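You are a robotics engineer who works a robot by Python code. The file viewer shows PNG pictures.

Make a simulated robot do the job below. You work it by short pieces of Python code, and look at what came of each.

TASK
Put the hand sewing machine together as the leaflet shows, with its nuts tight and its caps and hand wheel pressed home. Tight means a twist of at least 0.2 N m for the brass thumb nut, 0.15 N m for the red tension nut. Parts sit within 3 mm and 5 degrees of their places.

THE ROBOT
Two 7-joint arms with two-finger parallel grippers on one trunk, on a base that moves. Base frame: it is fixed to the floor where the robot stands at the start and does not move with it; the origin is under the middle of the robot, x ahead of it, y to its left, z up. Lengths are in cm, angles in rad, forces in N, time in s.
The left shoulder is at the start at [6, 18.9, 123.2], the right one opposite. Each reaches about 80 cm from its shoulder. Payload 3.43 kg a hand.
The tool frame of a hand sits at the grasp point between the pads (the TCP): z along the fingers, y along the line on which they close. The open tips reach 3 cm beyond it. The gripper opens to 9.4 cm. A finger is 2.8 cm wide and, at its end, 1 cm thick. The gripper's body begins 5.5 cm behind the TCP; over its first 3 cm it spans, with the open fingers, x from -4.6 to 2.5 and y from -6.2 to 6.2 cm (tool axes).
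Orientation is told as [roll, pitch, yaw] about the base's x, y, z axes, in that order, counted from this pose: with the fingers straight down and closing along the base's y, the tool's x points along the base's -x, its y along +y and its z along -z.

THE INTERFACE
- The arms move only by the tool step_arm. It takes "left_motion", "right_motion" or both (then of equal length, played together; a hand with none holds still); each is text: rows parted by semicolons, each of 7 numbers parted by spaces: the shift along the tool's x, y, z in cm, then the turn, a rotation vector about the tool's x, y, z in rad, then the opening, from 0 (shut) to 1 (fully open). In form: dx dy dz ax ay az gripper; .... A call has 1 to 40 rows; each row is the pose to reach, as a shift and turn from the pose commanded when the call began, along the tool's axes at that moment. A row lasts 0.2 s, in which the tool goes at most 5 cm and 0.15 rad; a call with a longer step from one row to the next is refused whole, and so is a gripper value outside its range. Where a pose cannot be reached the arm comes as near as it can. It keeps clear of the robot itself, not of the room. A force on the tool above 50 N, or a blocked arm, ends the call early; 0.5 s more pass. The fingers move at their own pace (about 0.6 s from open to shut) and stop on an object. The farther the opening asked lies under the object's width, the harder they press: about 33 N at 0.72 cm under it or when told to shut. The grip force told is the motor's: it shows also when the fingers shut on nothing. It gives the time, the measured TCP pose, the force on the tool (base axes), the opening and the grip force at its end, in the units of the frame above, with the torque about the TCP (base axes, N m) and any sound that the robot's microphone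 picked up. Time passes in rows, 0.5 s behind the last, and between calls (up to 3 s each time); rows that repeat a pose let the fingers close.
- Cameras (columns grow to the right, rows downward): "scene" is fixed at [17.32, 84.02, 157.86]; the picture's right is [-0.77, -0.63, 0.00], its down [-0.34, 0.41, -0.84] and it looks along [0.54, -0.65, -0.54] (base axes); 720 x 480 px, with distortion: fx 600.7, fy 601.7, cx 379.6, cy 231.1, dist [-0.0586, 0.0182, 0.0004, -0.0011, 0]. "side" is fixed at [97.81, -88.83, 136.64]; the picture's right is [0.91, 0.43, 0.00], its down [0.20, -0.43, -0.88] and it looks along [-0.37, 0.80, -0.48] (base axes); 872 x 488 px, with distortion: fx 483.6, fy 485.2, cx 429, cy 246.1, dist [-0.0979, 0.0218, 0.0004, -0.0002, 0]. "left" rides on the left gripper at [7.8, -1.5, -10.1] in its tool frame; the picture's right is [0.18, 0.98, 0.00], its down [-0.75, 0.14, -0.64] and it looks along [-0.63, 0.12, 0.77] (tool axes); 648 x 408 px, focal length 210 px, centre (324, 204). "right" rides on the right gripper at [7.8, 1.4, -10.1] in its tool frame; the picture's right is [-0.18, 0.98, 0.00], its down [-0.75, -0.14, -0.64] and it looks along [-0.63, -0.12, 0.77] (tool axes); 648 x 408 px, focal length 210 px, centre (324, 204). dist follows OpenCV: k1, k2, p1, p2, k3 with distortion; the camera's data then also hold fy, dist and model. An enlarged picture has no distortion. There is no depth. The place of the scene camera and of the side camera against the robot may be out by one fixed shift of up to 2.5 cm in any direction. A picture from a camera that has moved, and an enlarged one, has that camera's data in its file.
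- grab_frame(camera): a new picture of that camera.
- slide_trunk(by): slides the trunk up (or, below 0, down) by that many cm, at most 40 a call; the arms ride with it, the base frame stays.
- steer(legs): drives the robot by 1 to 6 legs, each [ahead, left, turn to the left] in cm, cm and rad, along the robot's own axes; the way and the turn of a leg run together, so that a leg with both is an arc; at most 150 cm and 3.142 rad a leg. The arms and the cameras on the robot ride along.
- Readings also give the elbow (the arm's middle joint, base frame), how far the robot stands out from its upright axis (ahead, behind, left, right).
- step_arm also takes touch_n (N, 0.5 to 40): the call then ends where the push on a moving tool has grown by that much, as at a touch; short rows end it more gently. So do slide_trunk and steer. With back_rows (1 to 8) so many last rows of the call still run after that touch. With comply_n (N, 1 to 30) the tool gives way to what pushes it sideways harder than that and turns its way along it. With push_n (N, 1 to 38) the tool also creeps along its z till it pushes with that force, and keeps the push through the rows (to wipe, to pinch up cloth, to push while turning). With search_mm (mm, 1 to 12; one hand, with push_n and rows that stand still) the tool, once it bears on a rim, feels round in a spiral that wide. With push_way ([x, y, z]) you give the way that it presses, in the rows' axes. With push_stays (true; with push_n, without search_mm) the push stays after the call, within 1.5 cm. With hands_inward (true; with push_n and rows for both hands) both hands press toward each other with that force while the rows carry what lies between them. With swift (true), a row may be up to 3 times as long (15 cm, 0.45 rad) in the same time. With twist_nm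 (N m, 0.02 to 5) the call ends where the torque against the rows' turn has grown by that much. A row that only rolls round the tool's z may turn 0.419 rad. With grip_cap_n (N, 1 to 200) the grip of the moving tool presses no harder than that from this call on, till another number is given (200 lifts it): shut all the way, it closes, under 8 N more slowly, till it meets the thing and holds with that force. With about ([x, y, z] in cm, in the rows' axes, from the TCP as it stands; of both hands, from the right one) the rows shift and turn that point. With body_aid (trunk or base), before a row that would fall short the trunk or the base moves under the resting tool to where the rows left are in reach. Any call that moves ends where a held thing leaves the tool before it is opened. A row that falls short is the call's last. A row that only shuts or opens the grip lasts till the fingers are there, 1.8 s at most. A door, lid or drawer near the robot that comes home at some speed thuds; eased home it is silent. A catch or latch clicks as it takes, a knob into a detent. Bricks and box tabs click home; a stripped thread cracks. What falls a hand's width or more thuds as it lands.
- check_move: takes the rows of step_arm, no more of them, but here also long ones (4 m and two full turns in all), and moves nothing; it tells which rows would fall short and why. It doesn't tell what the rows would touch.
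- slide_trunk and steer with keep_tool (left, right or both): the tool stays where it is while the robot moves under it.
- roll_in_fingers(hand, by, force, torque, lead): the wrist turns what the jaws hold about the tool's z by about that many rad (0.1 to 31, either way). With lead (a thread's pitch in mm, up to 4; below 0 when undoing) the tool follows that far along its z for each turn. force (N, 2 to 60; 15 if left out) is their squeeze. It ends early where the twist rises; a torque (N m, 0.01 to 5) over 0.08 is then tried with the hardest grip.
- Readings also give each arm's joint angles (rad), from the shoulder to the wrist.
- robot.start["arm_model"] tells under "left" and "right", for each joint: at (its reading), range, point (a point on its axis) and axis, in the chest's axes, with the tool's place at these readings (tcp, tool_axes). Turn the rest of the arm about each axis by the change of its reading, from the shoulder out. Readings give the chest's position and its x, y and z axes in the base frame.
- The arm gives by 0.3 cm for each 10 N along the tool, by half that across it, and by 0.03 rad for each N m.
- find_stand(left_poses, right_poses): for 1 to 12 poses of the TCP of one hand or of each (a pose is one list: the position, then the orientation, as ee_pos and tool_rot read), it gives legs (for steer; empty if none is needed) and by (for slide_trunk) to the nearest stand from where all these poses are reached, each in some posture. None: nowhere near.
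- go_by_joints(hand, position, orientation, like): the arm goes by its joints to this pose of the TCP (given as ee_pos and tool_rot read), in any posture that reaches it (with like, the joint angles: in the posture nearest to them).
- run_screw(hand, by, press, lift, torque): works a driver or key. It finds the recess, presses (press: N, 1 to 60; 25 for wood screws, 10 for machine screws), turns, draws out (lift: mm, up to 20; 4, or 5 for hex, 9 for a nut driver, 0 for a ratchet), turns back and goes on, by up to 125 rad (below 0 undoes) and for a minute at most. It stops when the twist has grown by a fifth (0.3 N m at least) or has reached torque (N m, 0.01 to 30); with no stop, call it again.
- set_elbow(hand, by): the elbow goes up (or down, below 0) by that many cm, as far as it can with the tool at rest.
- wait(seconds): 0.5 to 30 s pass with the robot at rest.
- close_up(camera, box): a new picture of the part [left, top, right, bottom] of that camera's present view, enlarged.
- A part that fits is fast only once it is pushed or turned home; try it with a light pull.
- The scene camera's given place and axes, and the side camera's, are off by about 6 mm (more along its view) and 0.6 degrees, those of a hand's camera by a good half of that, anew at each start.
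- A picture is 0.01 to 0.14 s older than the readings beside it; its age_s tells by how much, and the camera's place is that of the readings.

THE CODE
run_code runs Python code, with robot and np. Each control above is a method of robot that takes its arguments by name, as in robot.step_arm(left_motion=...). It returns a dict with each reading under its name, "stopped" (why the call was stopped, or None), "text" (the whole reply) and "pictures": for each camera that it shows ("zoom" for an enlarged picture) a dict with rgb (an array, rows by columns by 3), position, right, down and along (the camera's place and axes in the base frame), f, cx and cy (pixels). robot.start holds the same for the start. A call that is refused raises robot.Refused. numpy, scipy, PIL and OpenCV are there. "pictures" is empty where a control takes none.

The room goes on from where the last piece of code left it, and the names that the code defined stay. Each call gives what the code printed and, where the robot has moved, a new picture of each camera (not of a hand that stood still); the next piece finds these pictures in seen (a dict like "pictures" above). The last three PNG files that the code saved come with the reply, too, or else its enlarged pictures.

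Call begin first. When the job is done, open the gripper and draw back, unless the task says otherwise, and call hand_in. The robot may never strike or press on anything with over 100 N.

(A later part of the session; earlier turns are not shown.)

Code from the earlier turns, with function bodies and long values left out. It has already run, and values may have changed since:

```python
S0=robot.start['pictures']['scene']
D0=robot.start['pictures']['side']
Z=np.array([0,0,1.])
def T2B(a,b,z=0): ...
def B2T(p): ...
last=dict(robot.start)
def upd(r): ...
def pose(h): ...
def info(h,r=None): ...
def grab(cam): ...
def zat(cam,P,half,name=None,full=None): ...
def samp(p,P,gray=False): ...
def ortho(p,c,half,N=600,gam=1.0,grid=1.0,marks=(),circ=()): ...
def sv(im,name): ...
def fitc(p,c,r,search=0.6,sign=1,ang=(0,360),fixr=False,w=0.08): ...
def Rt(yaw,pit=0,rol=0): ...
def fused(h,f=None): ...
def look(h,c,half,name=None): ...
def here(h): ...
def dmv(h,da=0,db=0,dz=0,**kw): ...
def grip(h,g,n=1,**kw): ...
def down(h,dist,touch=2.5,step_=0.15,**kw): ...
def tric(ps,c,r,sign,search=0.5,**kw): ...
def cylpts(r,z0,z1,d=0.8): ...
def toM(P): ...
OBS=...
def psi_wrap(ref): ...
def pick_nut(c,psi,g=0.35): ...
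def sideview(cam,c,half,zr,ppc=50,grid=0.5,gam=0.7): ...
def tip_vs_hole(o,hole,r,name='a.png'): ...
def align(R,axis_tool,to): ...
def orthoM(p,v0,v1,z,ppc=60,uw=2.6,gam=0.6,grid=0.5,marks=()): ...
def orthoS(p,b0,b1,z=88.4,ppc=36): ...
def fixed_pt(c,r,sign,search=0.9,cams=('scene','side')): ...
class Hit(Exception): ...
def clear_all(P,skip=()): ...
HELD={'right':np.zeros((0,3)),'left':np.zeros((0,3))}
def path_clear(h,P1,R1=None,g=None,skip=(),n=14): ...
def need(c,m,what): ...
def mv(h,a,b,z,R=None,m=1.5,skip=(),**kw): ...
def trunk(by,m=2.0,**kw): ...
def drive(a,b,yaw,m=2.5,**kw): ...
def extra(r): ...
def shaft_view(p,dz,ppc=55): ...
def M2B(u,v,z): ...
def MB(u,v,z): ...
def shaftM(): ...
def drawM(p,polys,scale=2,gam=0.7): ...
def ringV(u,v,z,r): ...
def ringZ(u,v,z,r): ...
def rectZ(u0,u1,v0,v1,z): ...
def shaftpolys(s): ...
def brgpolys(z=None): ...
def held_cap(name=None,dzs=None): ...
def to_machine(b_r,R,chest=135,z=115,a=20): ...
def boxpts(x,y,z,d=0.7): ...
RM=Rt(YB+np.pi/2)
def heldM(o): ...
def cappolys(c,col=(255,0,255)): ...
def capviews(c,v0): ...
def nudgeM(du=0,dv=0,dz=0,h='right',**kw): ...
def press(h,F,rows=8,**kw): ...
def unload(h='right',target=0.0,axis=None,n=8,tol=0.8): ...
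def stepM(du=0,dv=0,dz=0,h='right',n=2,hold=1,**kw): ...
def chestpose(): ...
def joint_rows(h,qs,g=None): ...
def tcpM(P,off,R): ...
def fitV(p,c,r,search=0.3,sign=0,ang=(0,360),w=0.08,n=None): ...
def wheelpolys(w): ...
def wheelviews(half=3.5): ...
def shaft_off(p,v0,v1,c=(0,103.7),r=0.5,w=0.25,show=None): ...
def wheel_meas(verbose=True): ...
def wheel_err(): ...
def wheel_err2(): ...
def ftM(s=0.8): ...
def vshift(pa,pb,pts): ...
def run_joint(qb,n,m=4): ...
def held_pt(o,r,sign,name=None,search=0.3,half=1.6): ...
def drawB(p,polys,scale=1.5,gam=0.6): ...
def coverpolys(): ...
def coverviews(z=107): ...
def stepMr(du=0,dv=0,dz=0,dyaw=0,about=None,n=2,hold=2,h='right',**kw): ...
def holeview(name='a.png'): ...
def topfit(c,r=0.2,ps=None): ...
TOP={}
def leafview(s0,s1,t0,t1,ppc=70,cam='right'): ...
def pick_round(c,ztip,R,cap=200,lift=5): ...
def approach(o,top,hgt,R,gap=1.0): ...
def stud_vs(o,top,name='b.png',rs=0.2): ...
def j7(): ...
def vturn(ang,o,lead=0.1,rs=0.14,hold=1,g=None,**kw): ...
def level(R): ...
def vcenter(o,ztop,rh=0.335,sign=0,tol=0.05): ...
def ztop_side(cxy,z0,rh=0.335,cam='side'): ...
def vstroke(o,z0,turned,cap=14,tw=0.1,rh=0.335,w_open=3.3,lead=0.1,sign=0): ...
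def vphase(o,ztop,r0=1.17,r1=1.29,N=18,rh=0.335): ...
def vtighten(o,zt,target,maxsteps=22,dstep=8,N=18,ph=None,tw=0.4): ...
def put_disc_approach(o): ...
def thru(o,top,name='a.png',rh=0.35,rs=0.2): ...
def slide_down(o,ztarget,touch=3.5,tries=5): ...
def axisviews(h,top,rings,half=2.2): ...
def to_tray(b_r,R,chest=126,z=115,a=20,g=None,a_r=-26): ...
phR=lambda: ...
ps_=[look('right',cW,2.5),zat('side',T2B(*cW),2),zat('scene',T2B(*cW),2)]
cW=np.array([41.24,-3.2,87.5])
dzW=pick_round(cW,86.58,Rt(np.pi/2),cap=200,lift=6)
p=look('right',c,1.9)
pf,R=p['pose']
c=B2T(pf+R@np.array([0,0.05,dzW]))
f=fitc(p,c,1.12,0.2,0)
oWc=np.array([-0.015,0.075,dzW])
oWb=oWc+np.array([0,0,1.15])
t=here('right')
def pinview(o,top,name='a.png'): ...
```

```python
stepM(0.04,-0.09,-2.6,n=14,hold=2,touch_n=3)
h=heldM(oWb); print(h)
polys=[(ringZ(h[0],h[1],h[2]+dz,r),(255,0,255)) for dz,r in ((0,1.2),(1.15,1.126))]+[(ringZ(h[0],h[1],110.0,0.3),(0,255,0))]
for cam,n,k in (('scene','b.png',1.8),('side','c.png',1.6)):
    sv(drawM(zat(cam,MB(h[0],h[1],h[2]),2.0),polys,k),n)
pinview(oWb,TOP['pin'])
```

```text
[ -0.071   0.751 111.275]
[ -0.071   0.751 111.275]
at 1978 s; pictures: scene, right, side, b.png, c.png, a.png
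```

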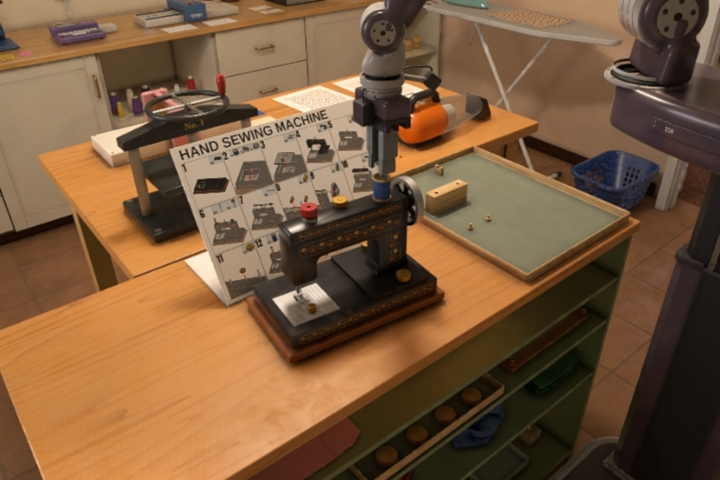

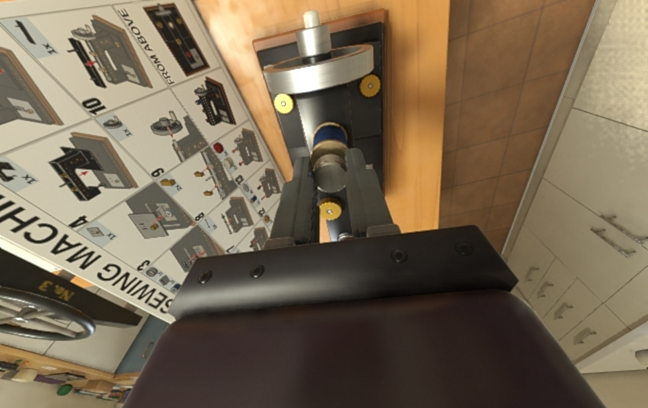

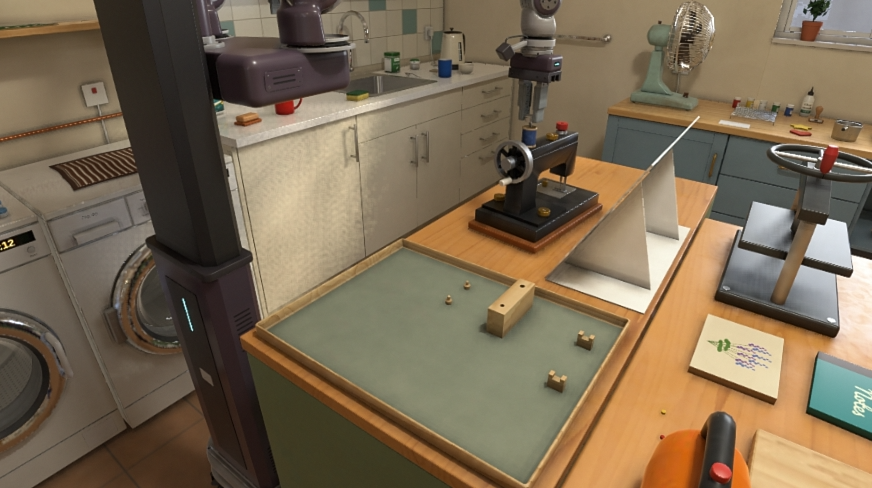

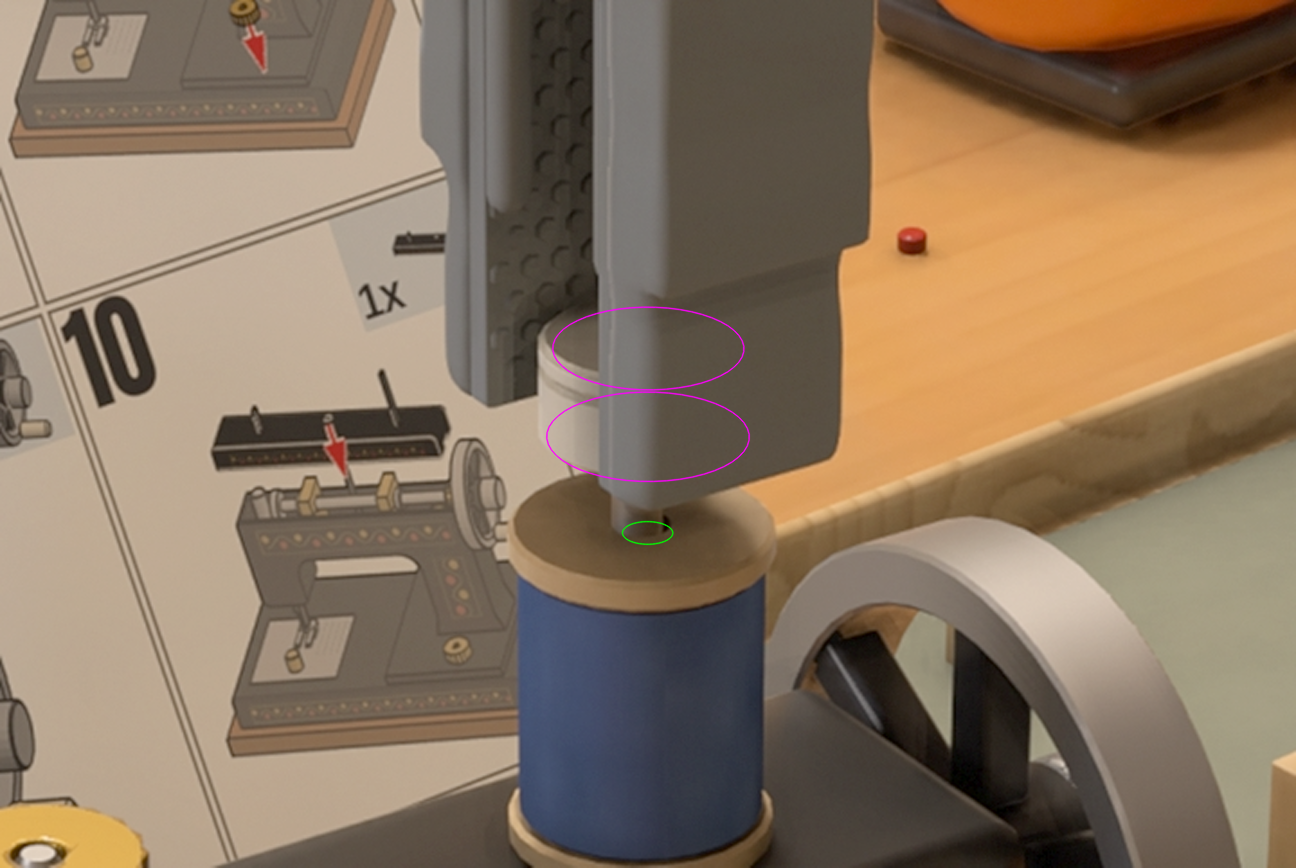

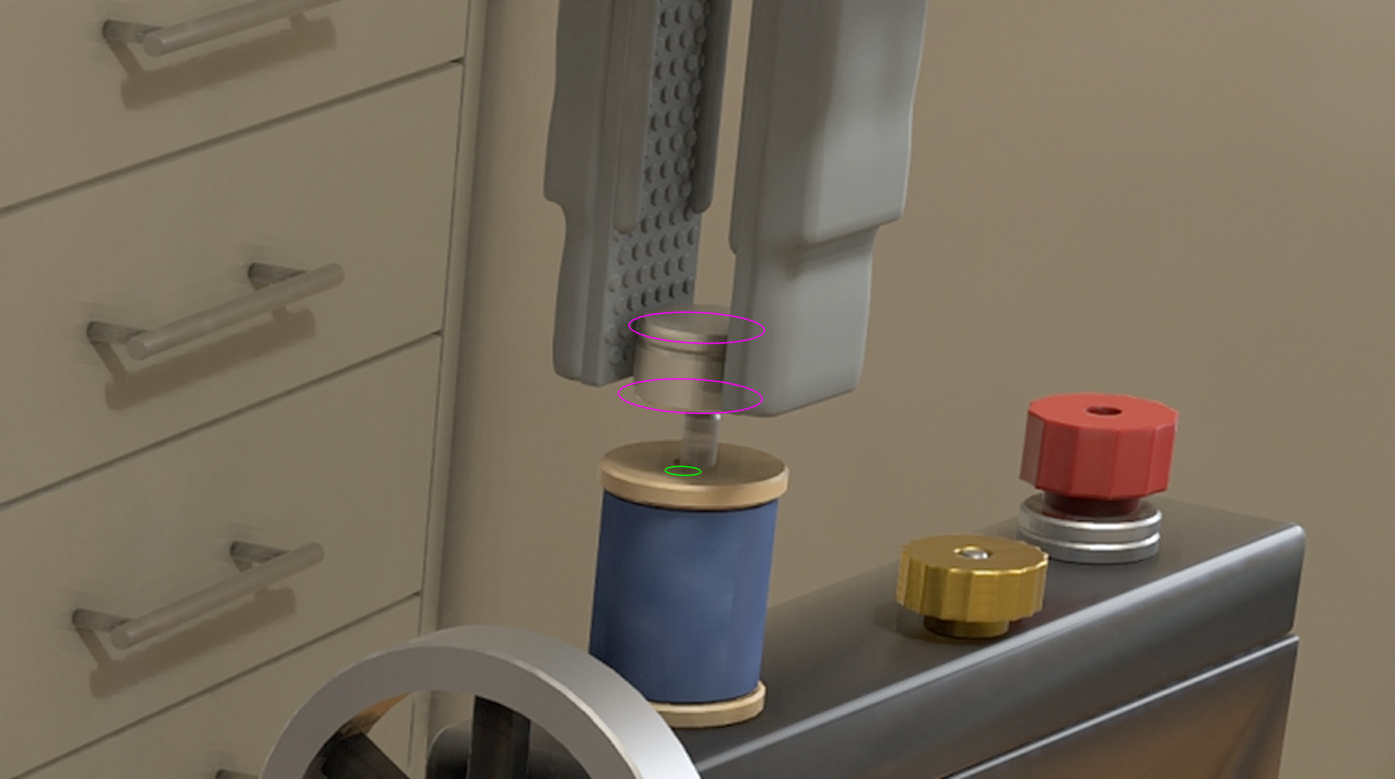

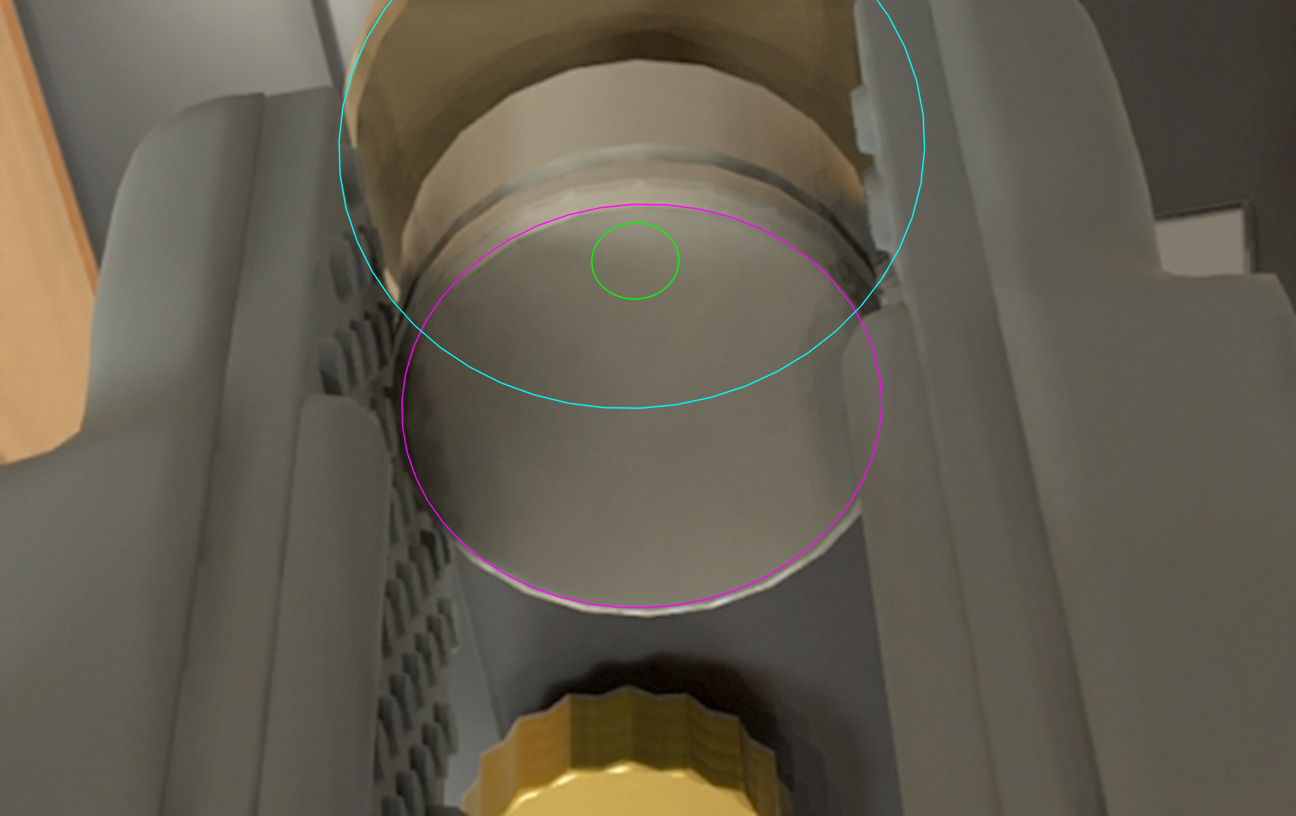

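```python
r=stepM(0.025,0.03,-1.35,n=24,hold=0,touch_n=3); h=heldM(oWb); print(h,r['right_ft_force'],ftM())
zat('side',MB(*h),2,'b.png'); zat('scene',MB(*h),2,'c.png')
```

```text
stop: stopped in row 20 (right hand): the force on the tool changed by as much as was asked; the
[  0.009   0.848 110.346] [-2.1, 2.3, -0.2] (array([-3.017,  0.134, -0.1  ]), array([ 0.   ,  0.032, -0.01 ]))
at 1983 s; pictures: scene, right, side, b.png, c.png
```

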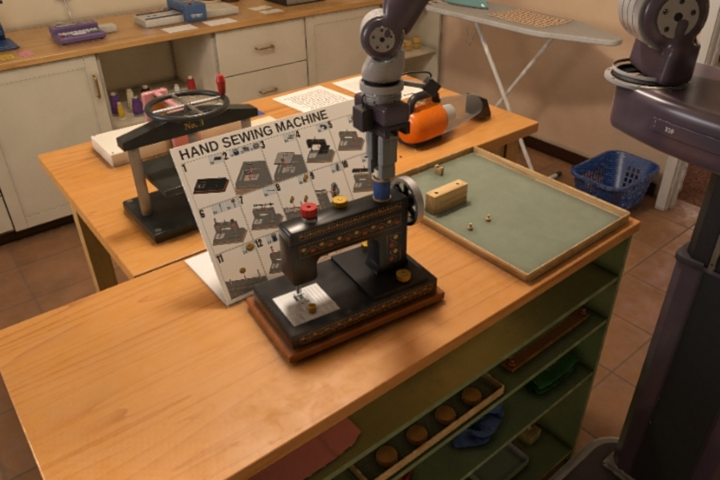

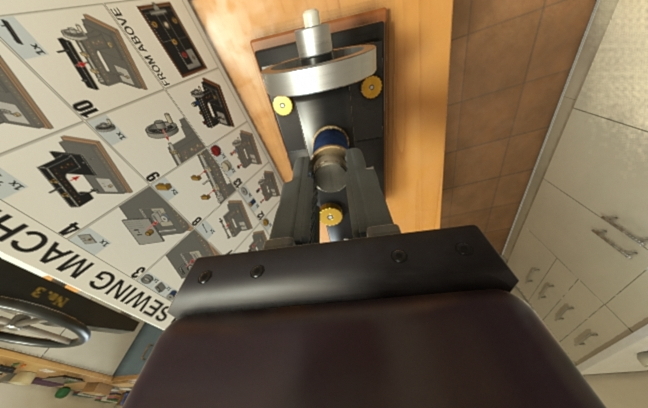

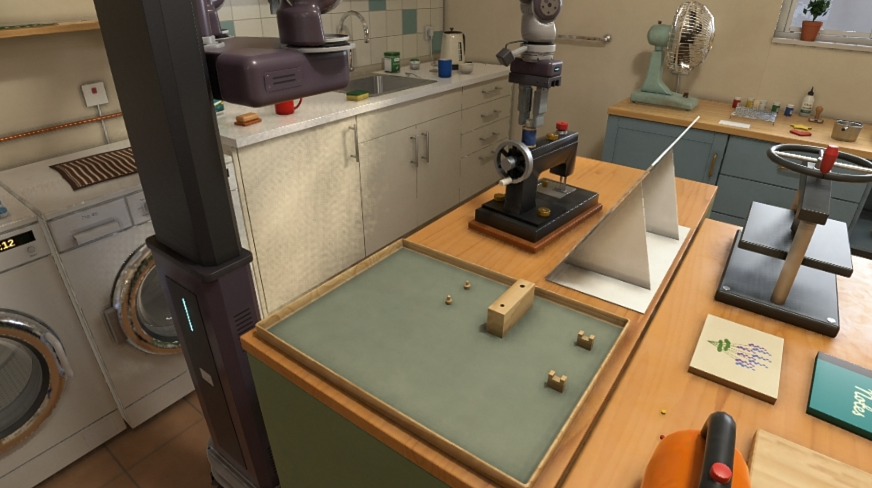

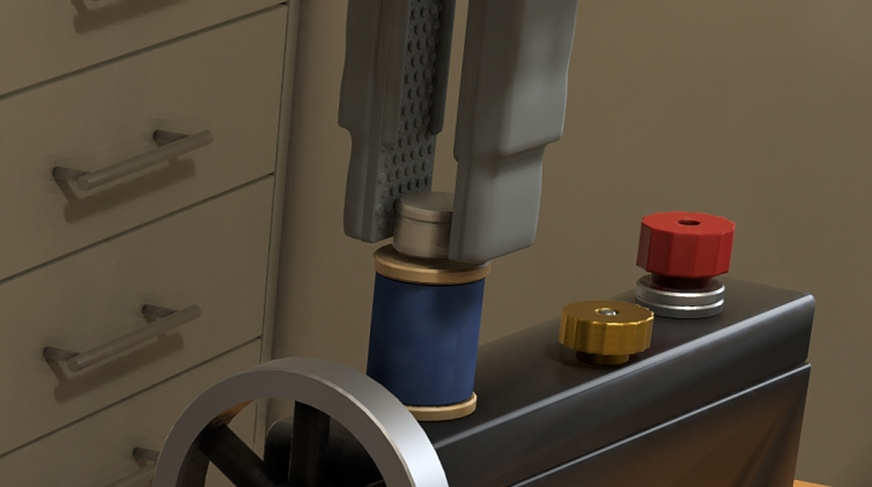

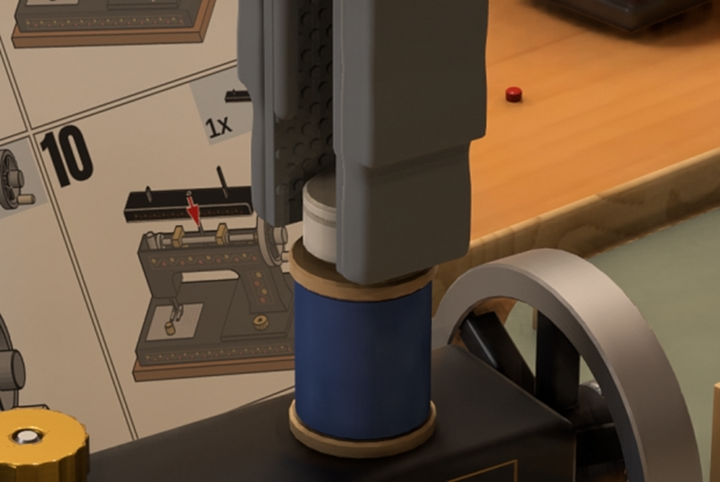

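```python
stepM(-0.045,0,0); print(ftM()[0])
r=down('right',0.5,touch=3.5,step_=0.04); print(heldM(oWb),ftM()[0])
heard='snap' in r['text']
for F in (6,11,16):
    r=press('right',F); print(heldM(oWb)); heard|='snap' in r['text']
    if heard and F>=11: break
print('snap heard',heard)
h=heldM(oWb); zat('side',MB(*h),2,'b.png'); zat('scene',MB(*h),2,'c.png')
```

```text
[-0.601 -0.063  0.01 ]
  stop: stopped in row 8 (right hand): the force on the tool changed by as much as was asked; the 
at [ 19.174  25.093 113.31 ] F [-0.3, 0.1, 1.9] touched
[ -0.043   0.791 110.076] [-0.003  0.357  1.55 ]
press 6 at [ 19.183  25.106 113.307] F [-0.5, -0.2, 5.9] w 2.27
[ -0.035   0.799 110.074]
  >> heard: snap
press 11 at [ 19.18   25.115 113.31 ] F [-1.0, -1.2, 9.5] w 2.27
[ -0.04    0.814 110.077]
snap heard True
at 1991 s; pictures: scene, side, b.png, c.png
```

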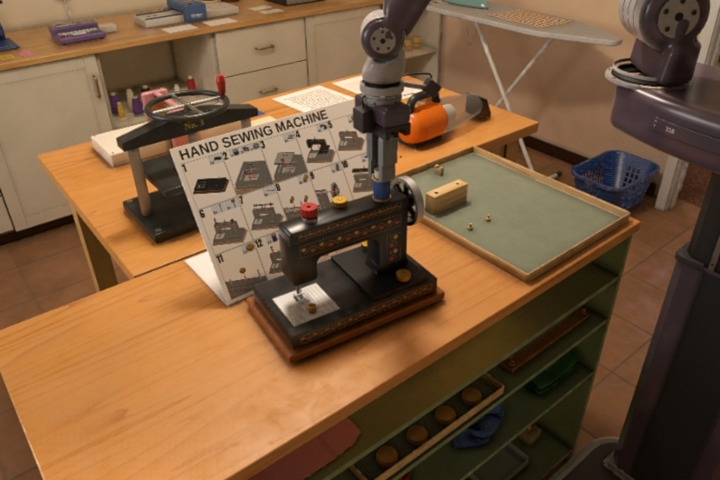

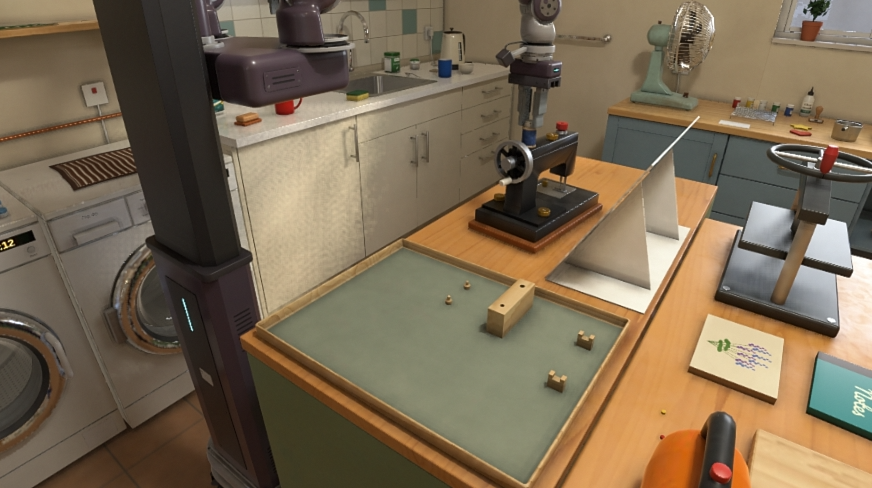

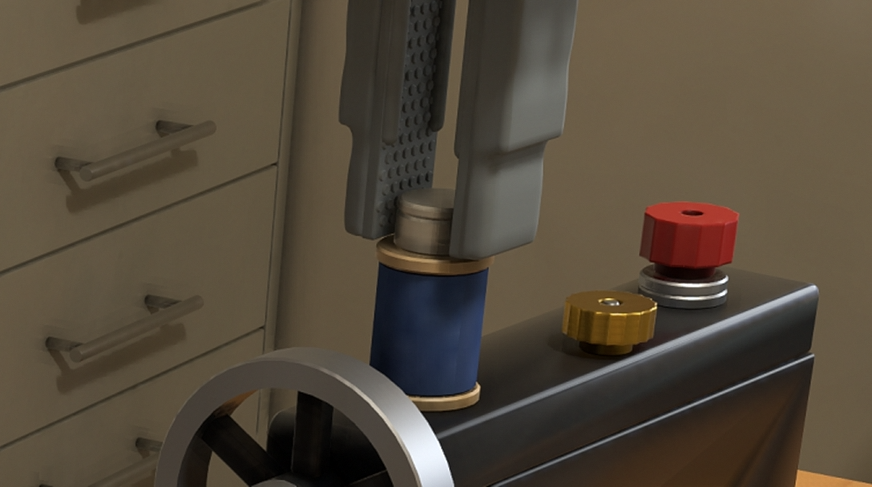

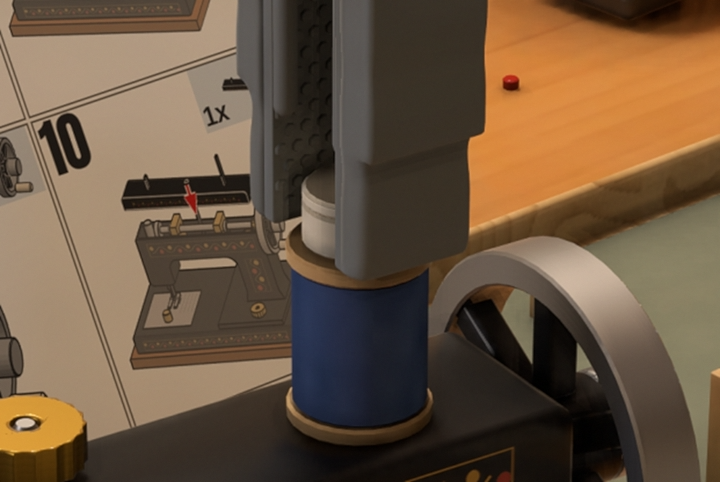

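```python
unload(target=-2.0,tol=0.8,n=6); print(heldM(oWb))
unload(target=0,tol=1.0,n=2)
grip('right',3.4/9.4,2,quiet=True); HELD['right']=np.zeros((0,3))
dmv('right',dz=8,step_=1.5,touch_n=4)
OBS['wcap']=((-1.3,-0.4,110),(1.2,2.1,111.3))
mv('right',13,22,122,RM,g=1.0,hold=2)
sv(drawM(zat('scene',MB(0,8,99),17),[],1.9,0.8),'a.png'); sv(drawM(zat('side',MB(0,6,99),16),[],1.6,0.8),'b.png')
p=look('right',M2B(0,6,100),17); sv(drawM(p,[],2,0.8),'c.png')
```

```text
f 10.7 z 113.35
  f 3.5 z 113.36
  f 3.9 z 113.38
  f 1.1 z 113.42
  f -1.3 z 113.42
[ -0.114   0.91  110.171]
  f -1.7 z 113.42
  f -1.7 z 113.42
at 2004 s; pictures: scene, right, side, a.png, b.png, c.png
```

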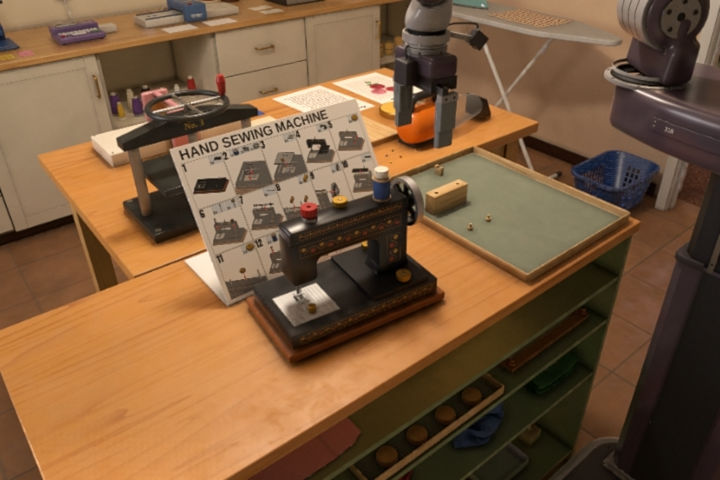

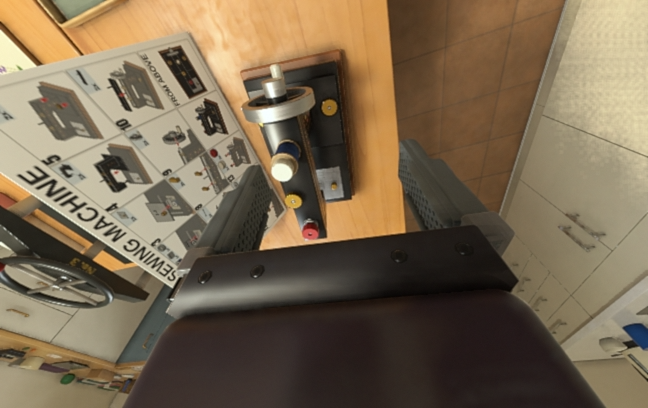

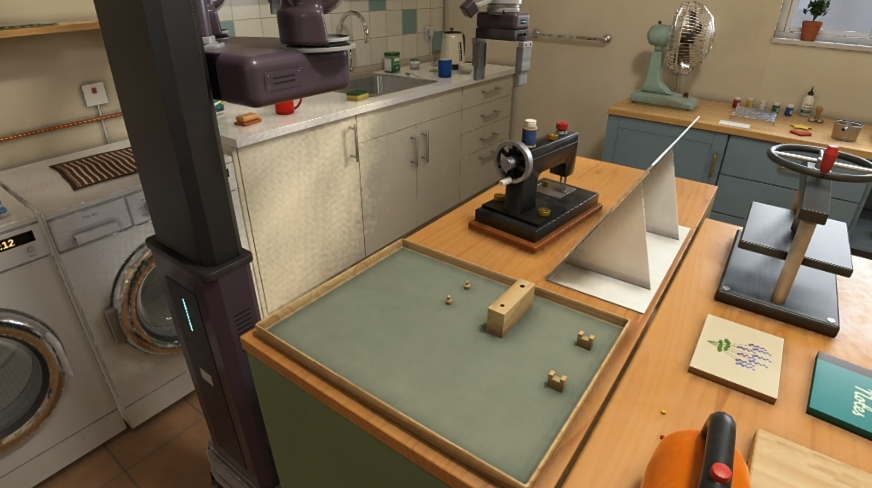

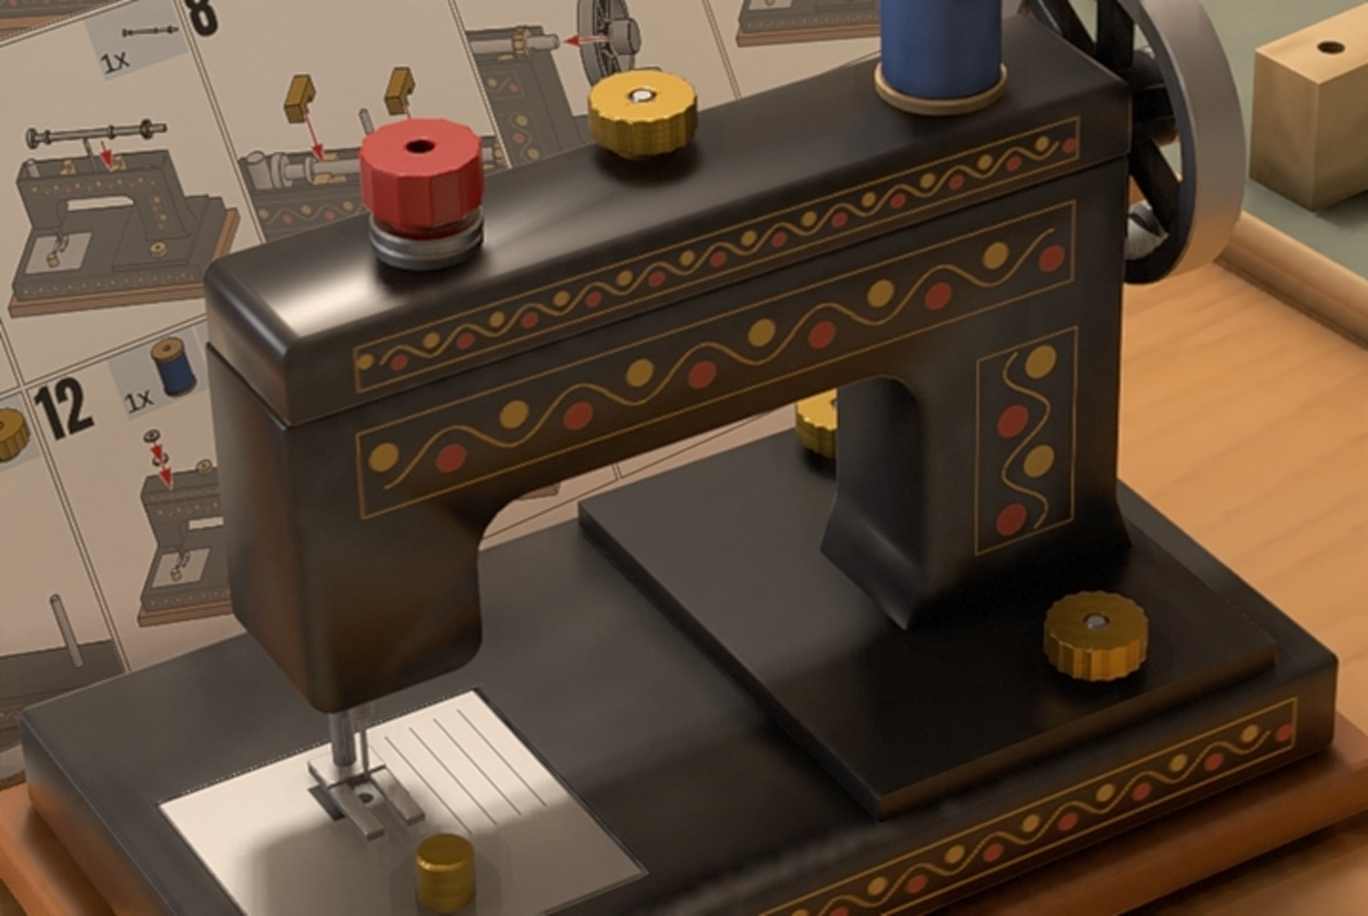

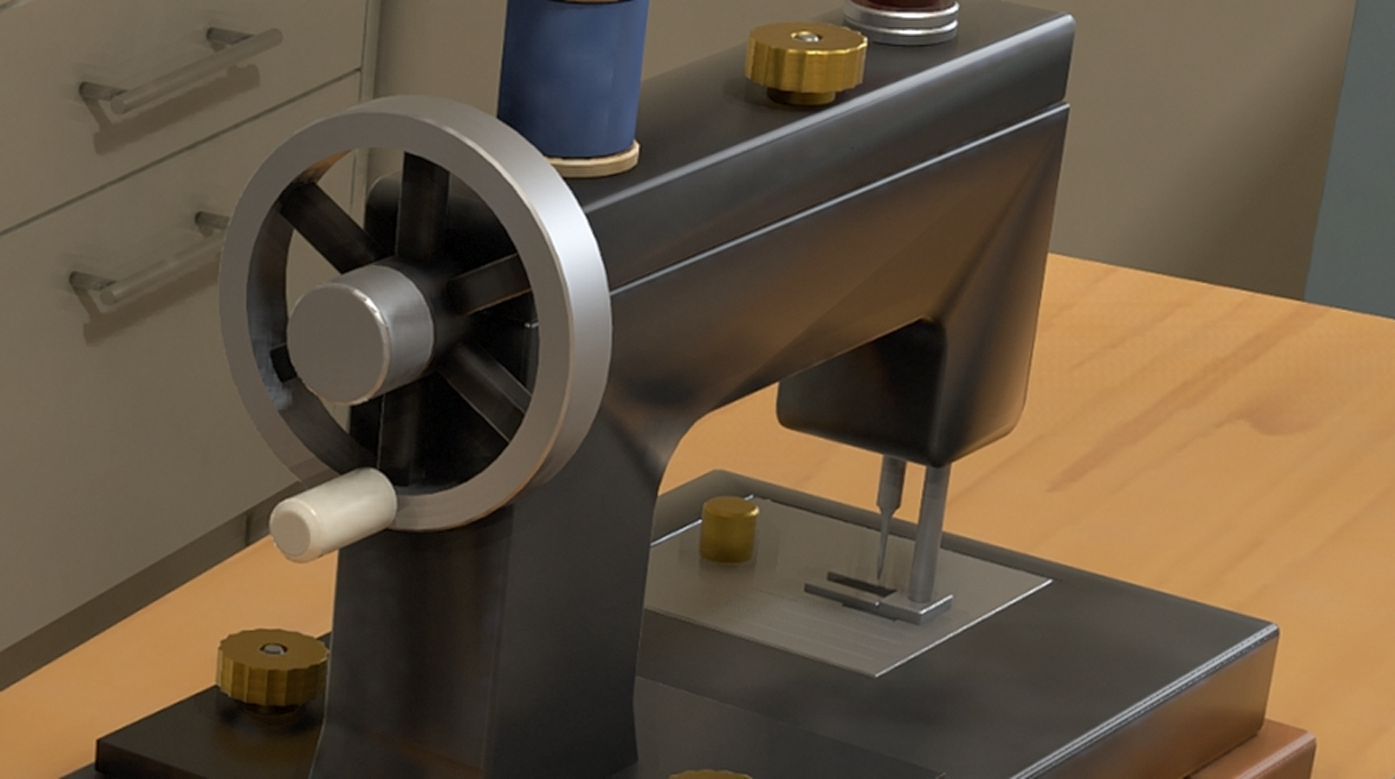

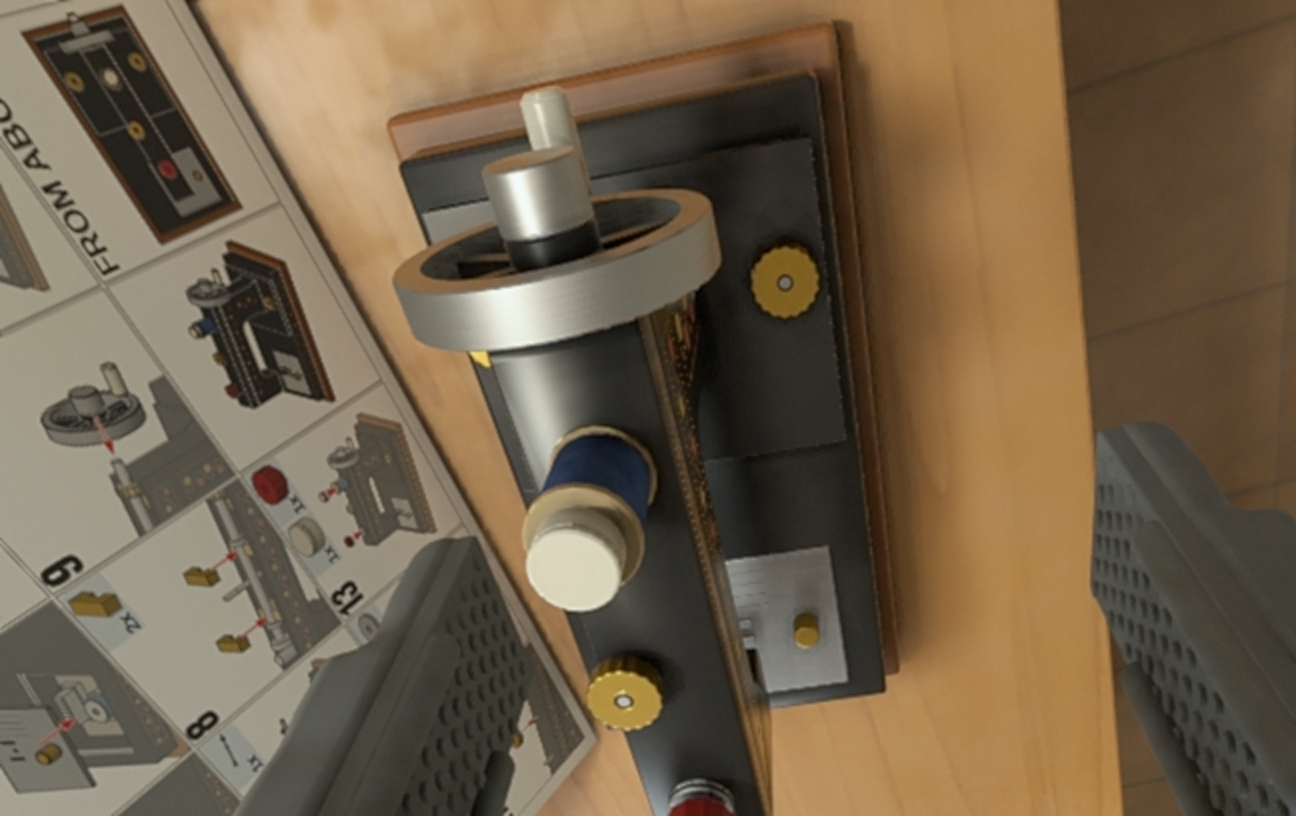

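```python
c=(-0.06,0.86,111.25)
ps_=[look('right',M2B(*c),2.0),zat('scene',MB(*c),2.0),zat('side',MB(*c),2.0)]
ct=tric(ps_[:2],M2B(*c),1.126,-1,search=0.25); print('cap top',toM(T2B(*ct)))
sv(np.hstack([drawM(ps_[1],[],1.4)[:670,200:800],drawM(ps_[2],[],1.4)[:670,300:900]]),'a.png')
s1=grab('scene'); d1=grab('side')
sv(np.vstack([np.hstack([S0['rgb'],s1['rgb']])]).astype(np.uint8),'b.png'); sv(np.hstack([D0['rgb'],d1['rgb']]).astype(np.uint8),'c.png')
print(robot.wait(seconds=0.5)['text'].split('\n')[-1])
```

```text
[ 19.167  25.183 111.461] res [0.006 0.006] r [np.float64(1.153), np.float64(1.214)] score [np.float64(0.65), np.float64(0.36)]
cap top [  0.011   0.864 111.461]
stops so far: 1, the hardest at 58 N
at 2005 s; pictures: scene, side, a.png, b.png, c.png
```

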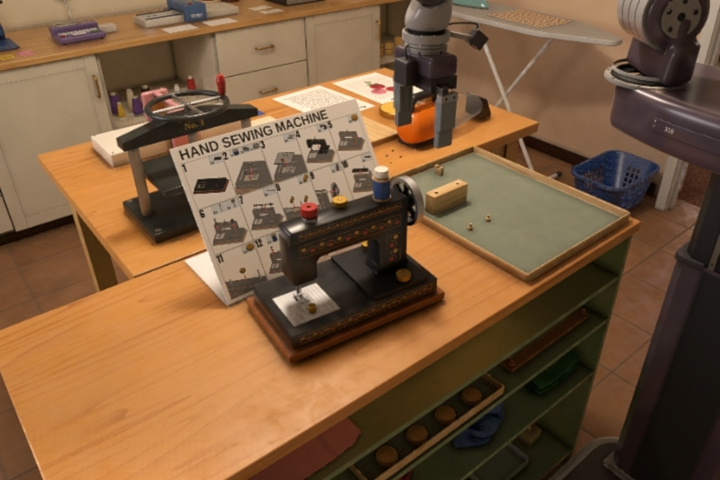

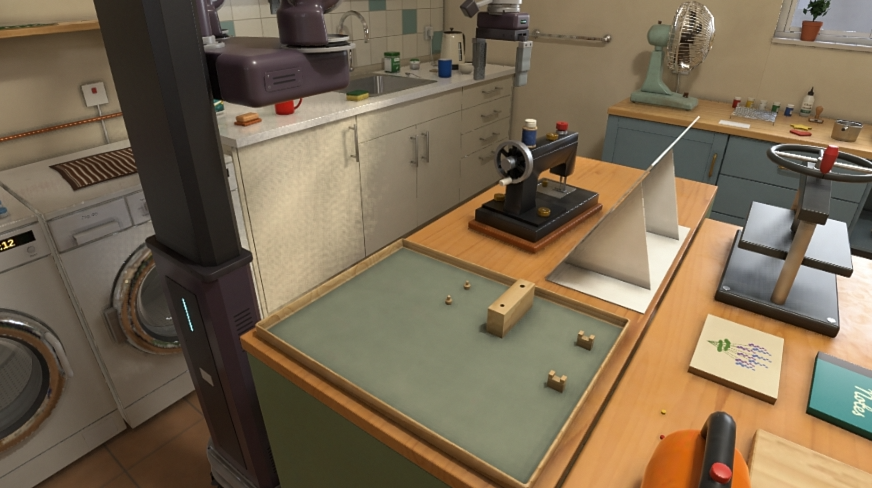

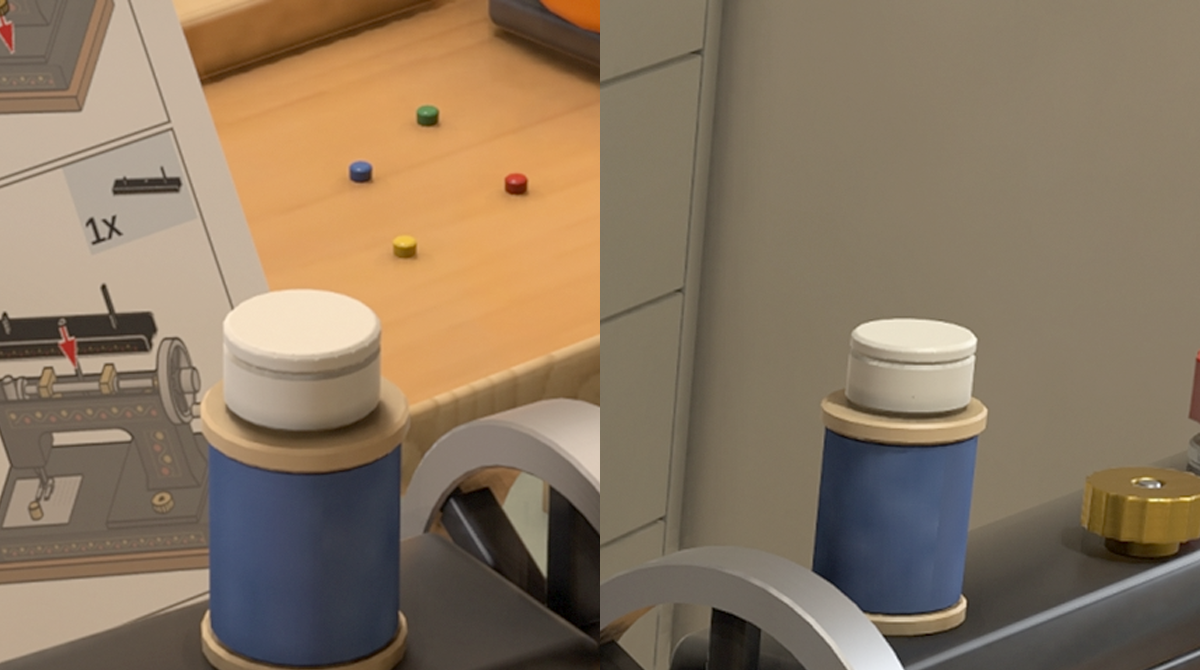

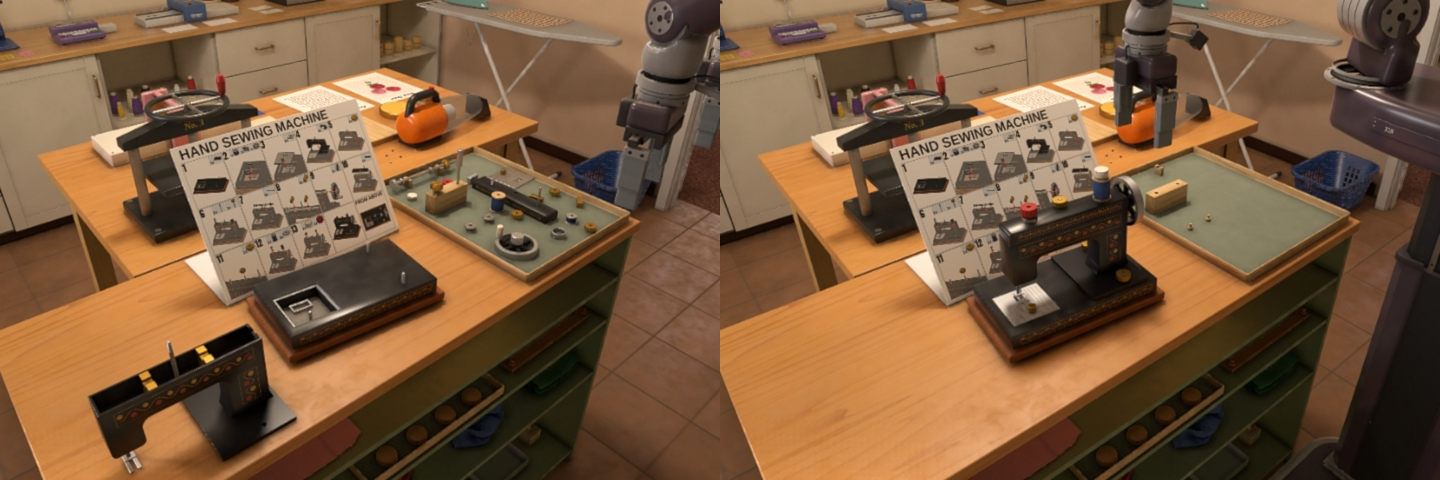

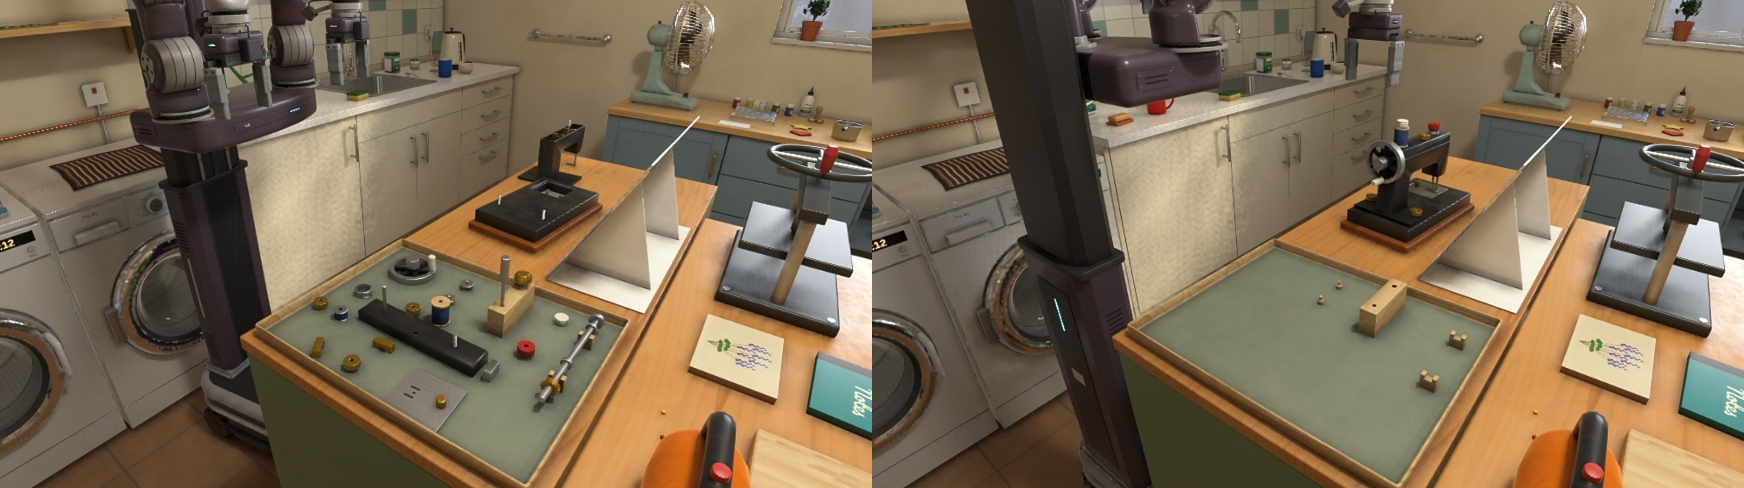

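```python
before=zat('side',MB(-0.06,0.86,111),2.0)
tg=tcpM((-0.05,0.85,113.0),(0,0.05,3.0),RM)
mv('right',tg[0],tg[1],120,RM,g=0.0,hold=1)
mv('right',*tg,RM,hold=2,m=1.0,step_=1.0,touch_n=3)
r=stepM(0,0,-2.1,n=36,hold=0,touch_n=3); print('tips at',heldM((0,0.05,3.0)),ftM()[0])
r=press('right',12); print('tips at',heldM((0,0.05,3.0)),'snap' in r['text'])
unload(target=0,tol=1.5,n=3)
dmv('right',dz=8,step_=1.5)
after=zat('side',MB(-0.06,0.86,111),2.0)
P=np.array([MB(u,v,z) for u,v in [(-0.06+0.727*s,0.86+0.696*s) for s in np.linspace(-0.9,0.9,20)] for z in np.arange(110.3,111.8,0.02)])
A=samp(before,P,False).astype(float); ds=np.arange(-0.4,0.4,0.01); e=[np.abs(samp(after,P+d*Z,False)-A).mean() for d in ds]
print('cap moved by',round(ds[int(np.argmin(e))],2),min(e),np.median(e))
sv(np.hstack([before['rgb'][:,236:636],after['rgb'][:,236:636]]),'a.png')
```

```text
stop: stopped in row 28 (right hand): the force on the tool changed by as much as was asked; the
tips at [ -0.148   0.609 111.574] [0.705 0.825 1.57 ]
press 12 at [ 19.047  24.891 114.558] F [-0.4, -1.2, 12.0] w 0.01
tips at [ -0.119   0.577 111.558] False
  f 12.4 z 114.60
  f 6.2 z 114.60
  f 4.0 z 114.61
cap moved by 0.0 1.5764563374261948 29.549284346643873
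at 2023 s; pictures: scene, right, side, a.png
```

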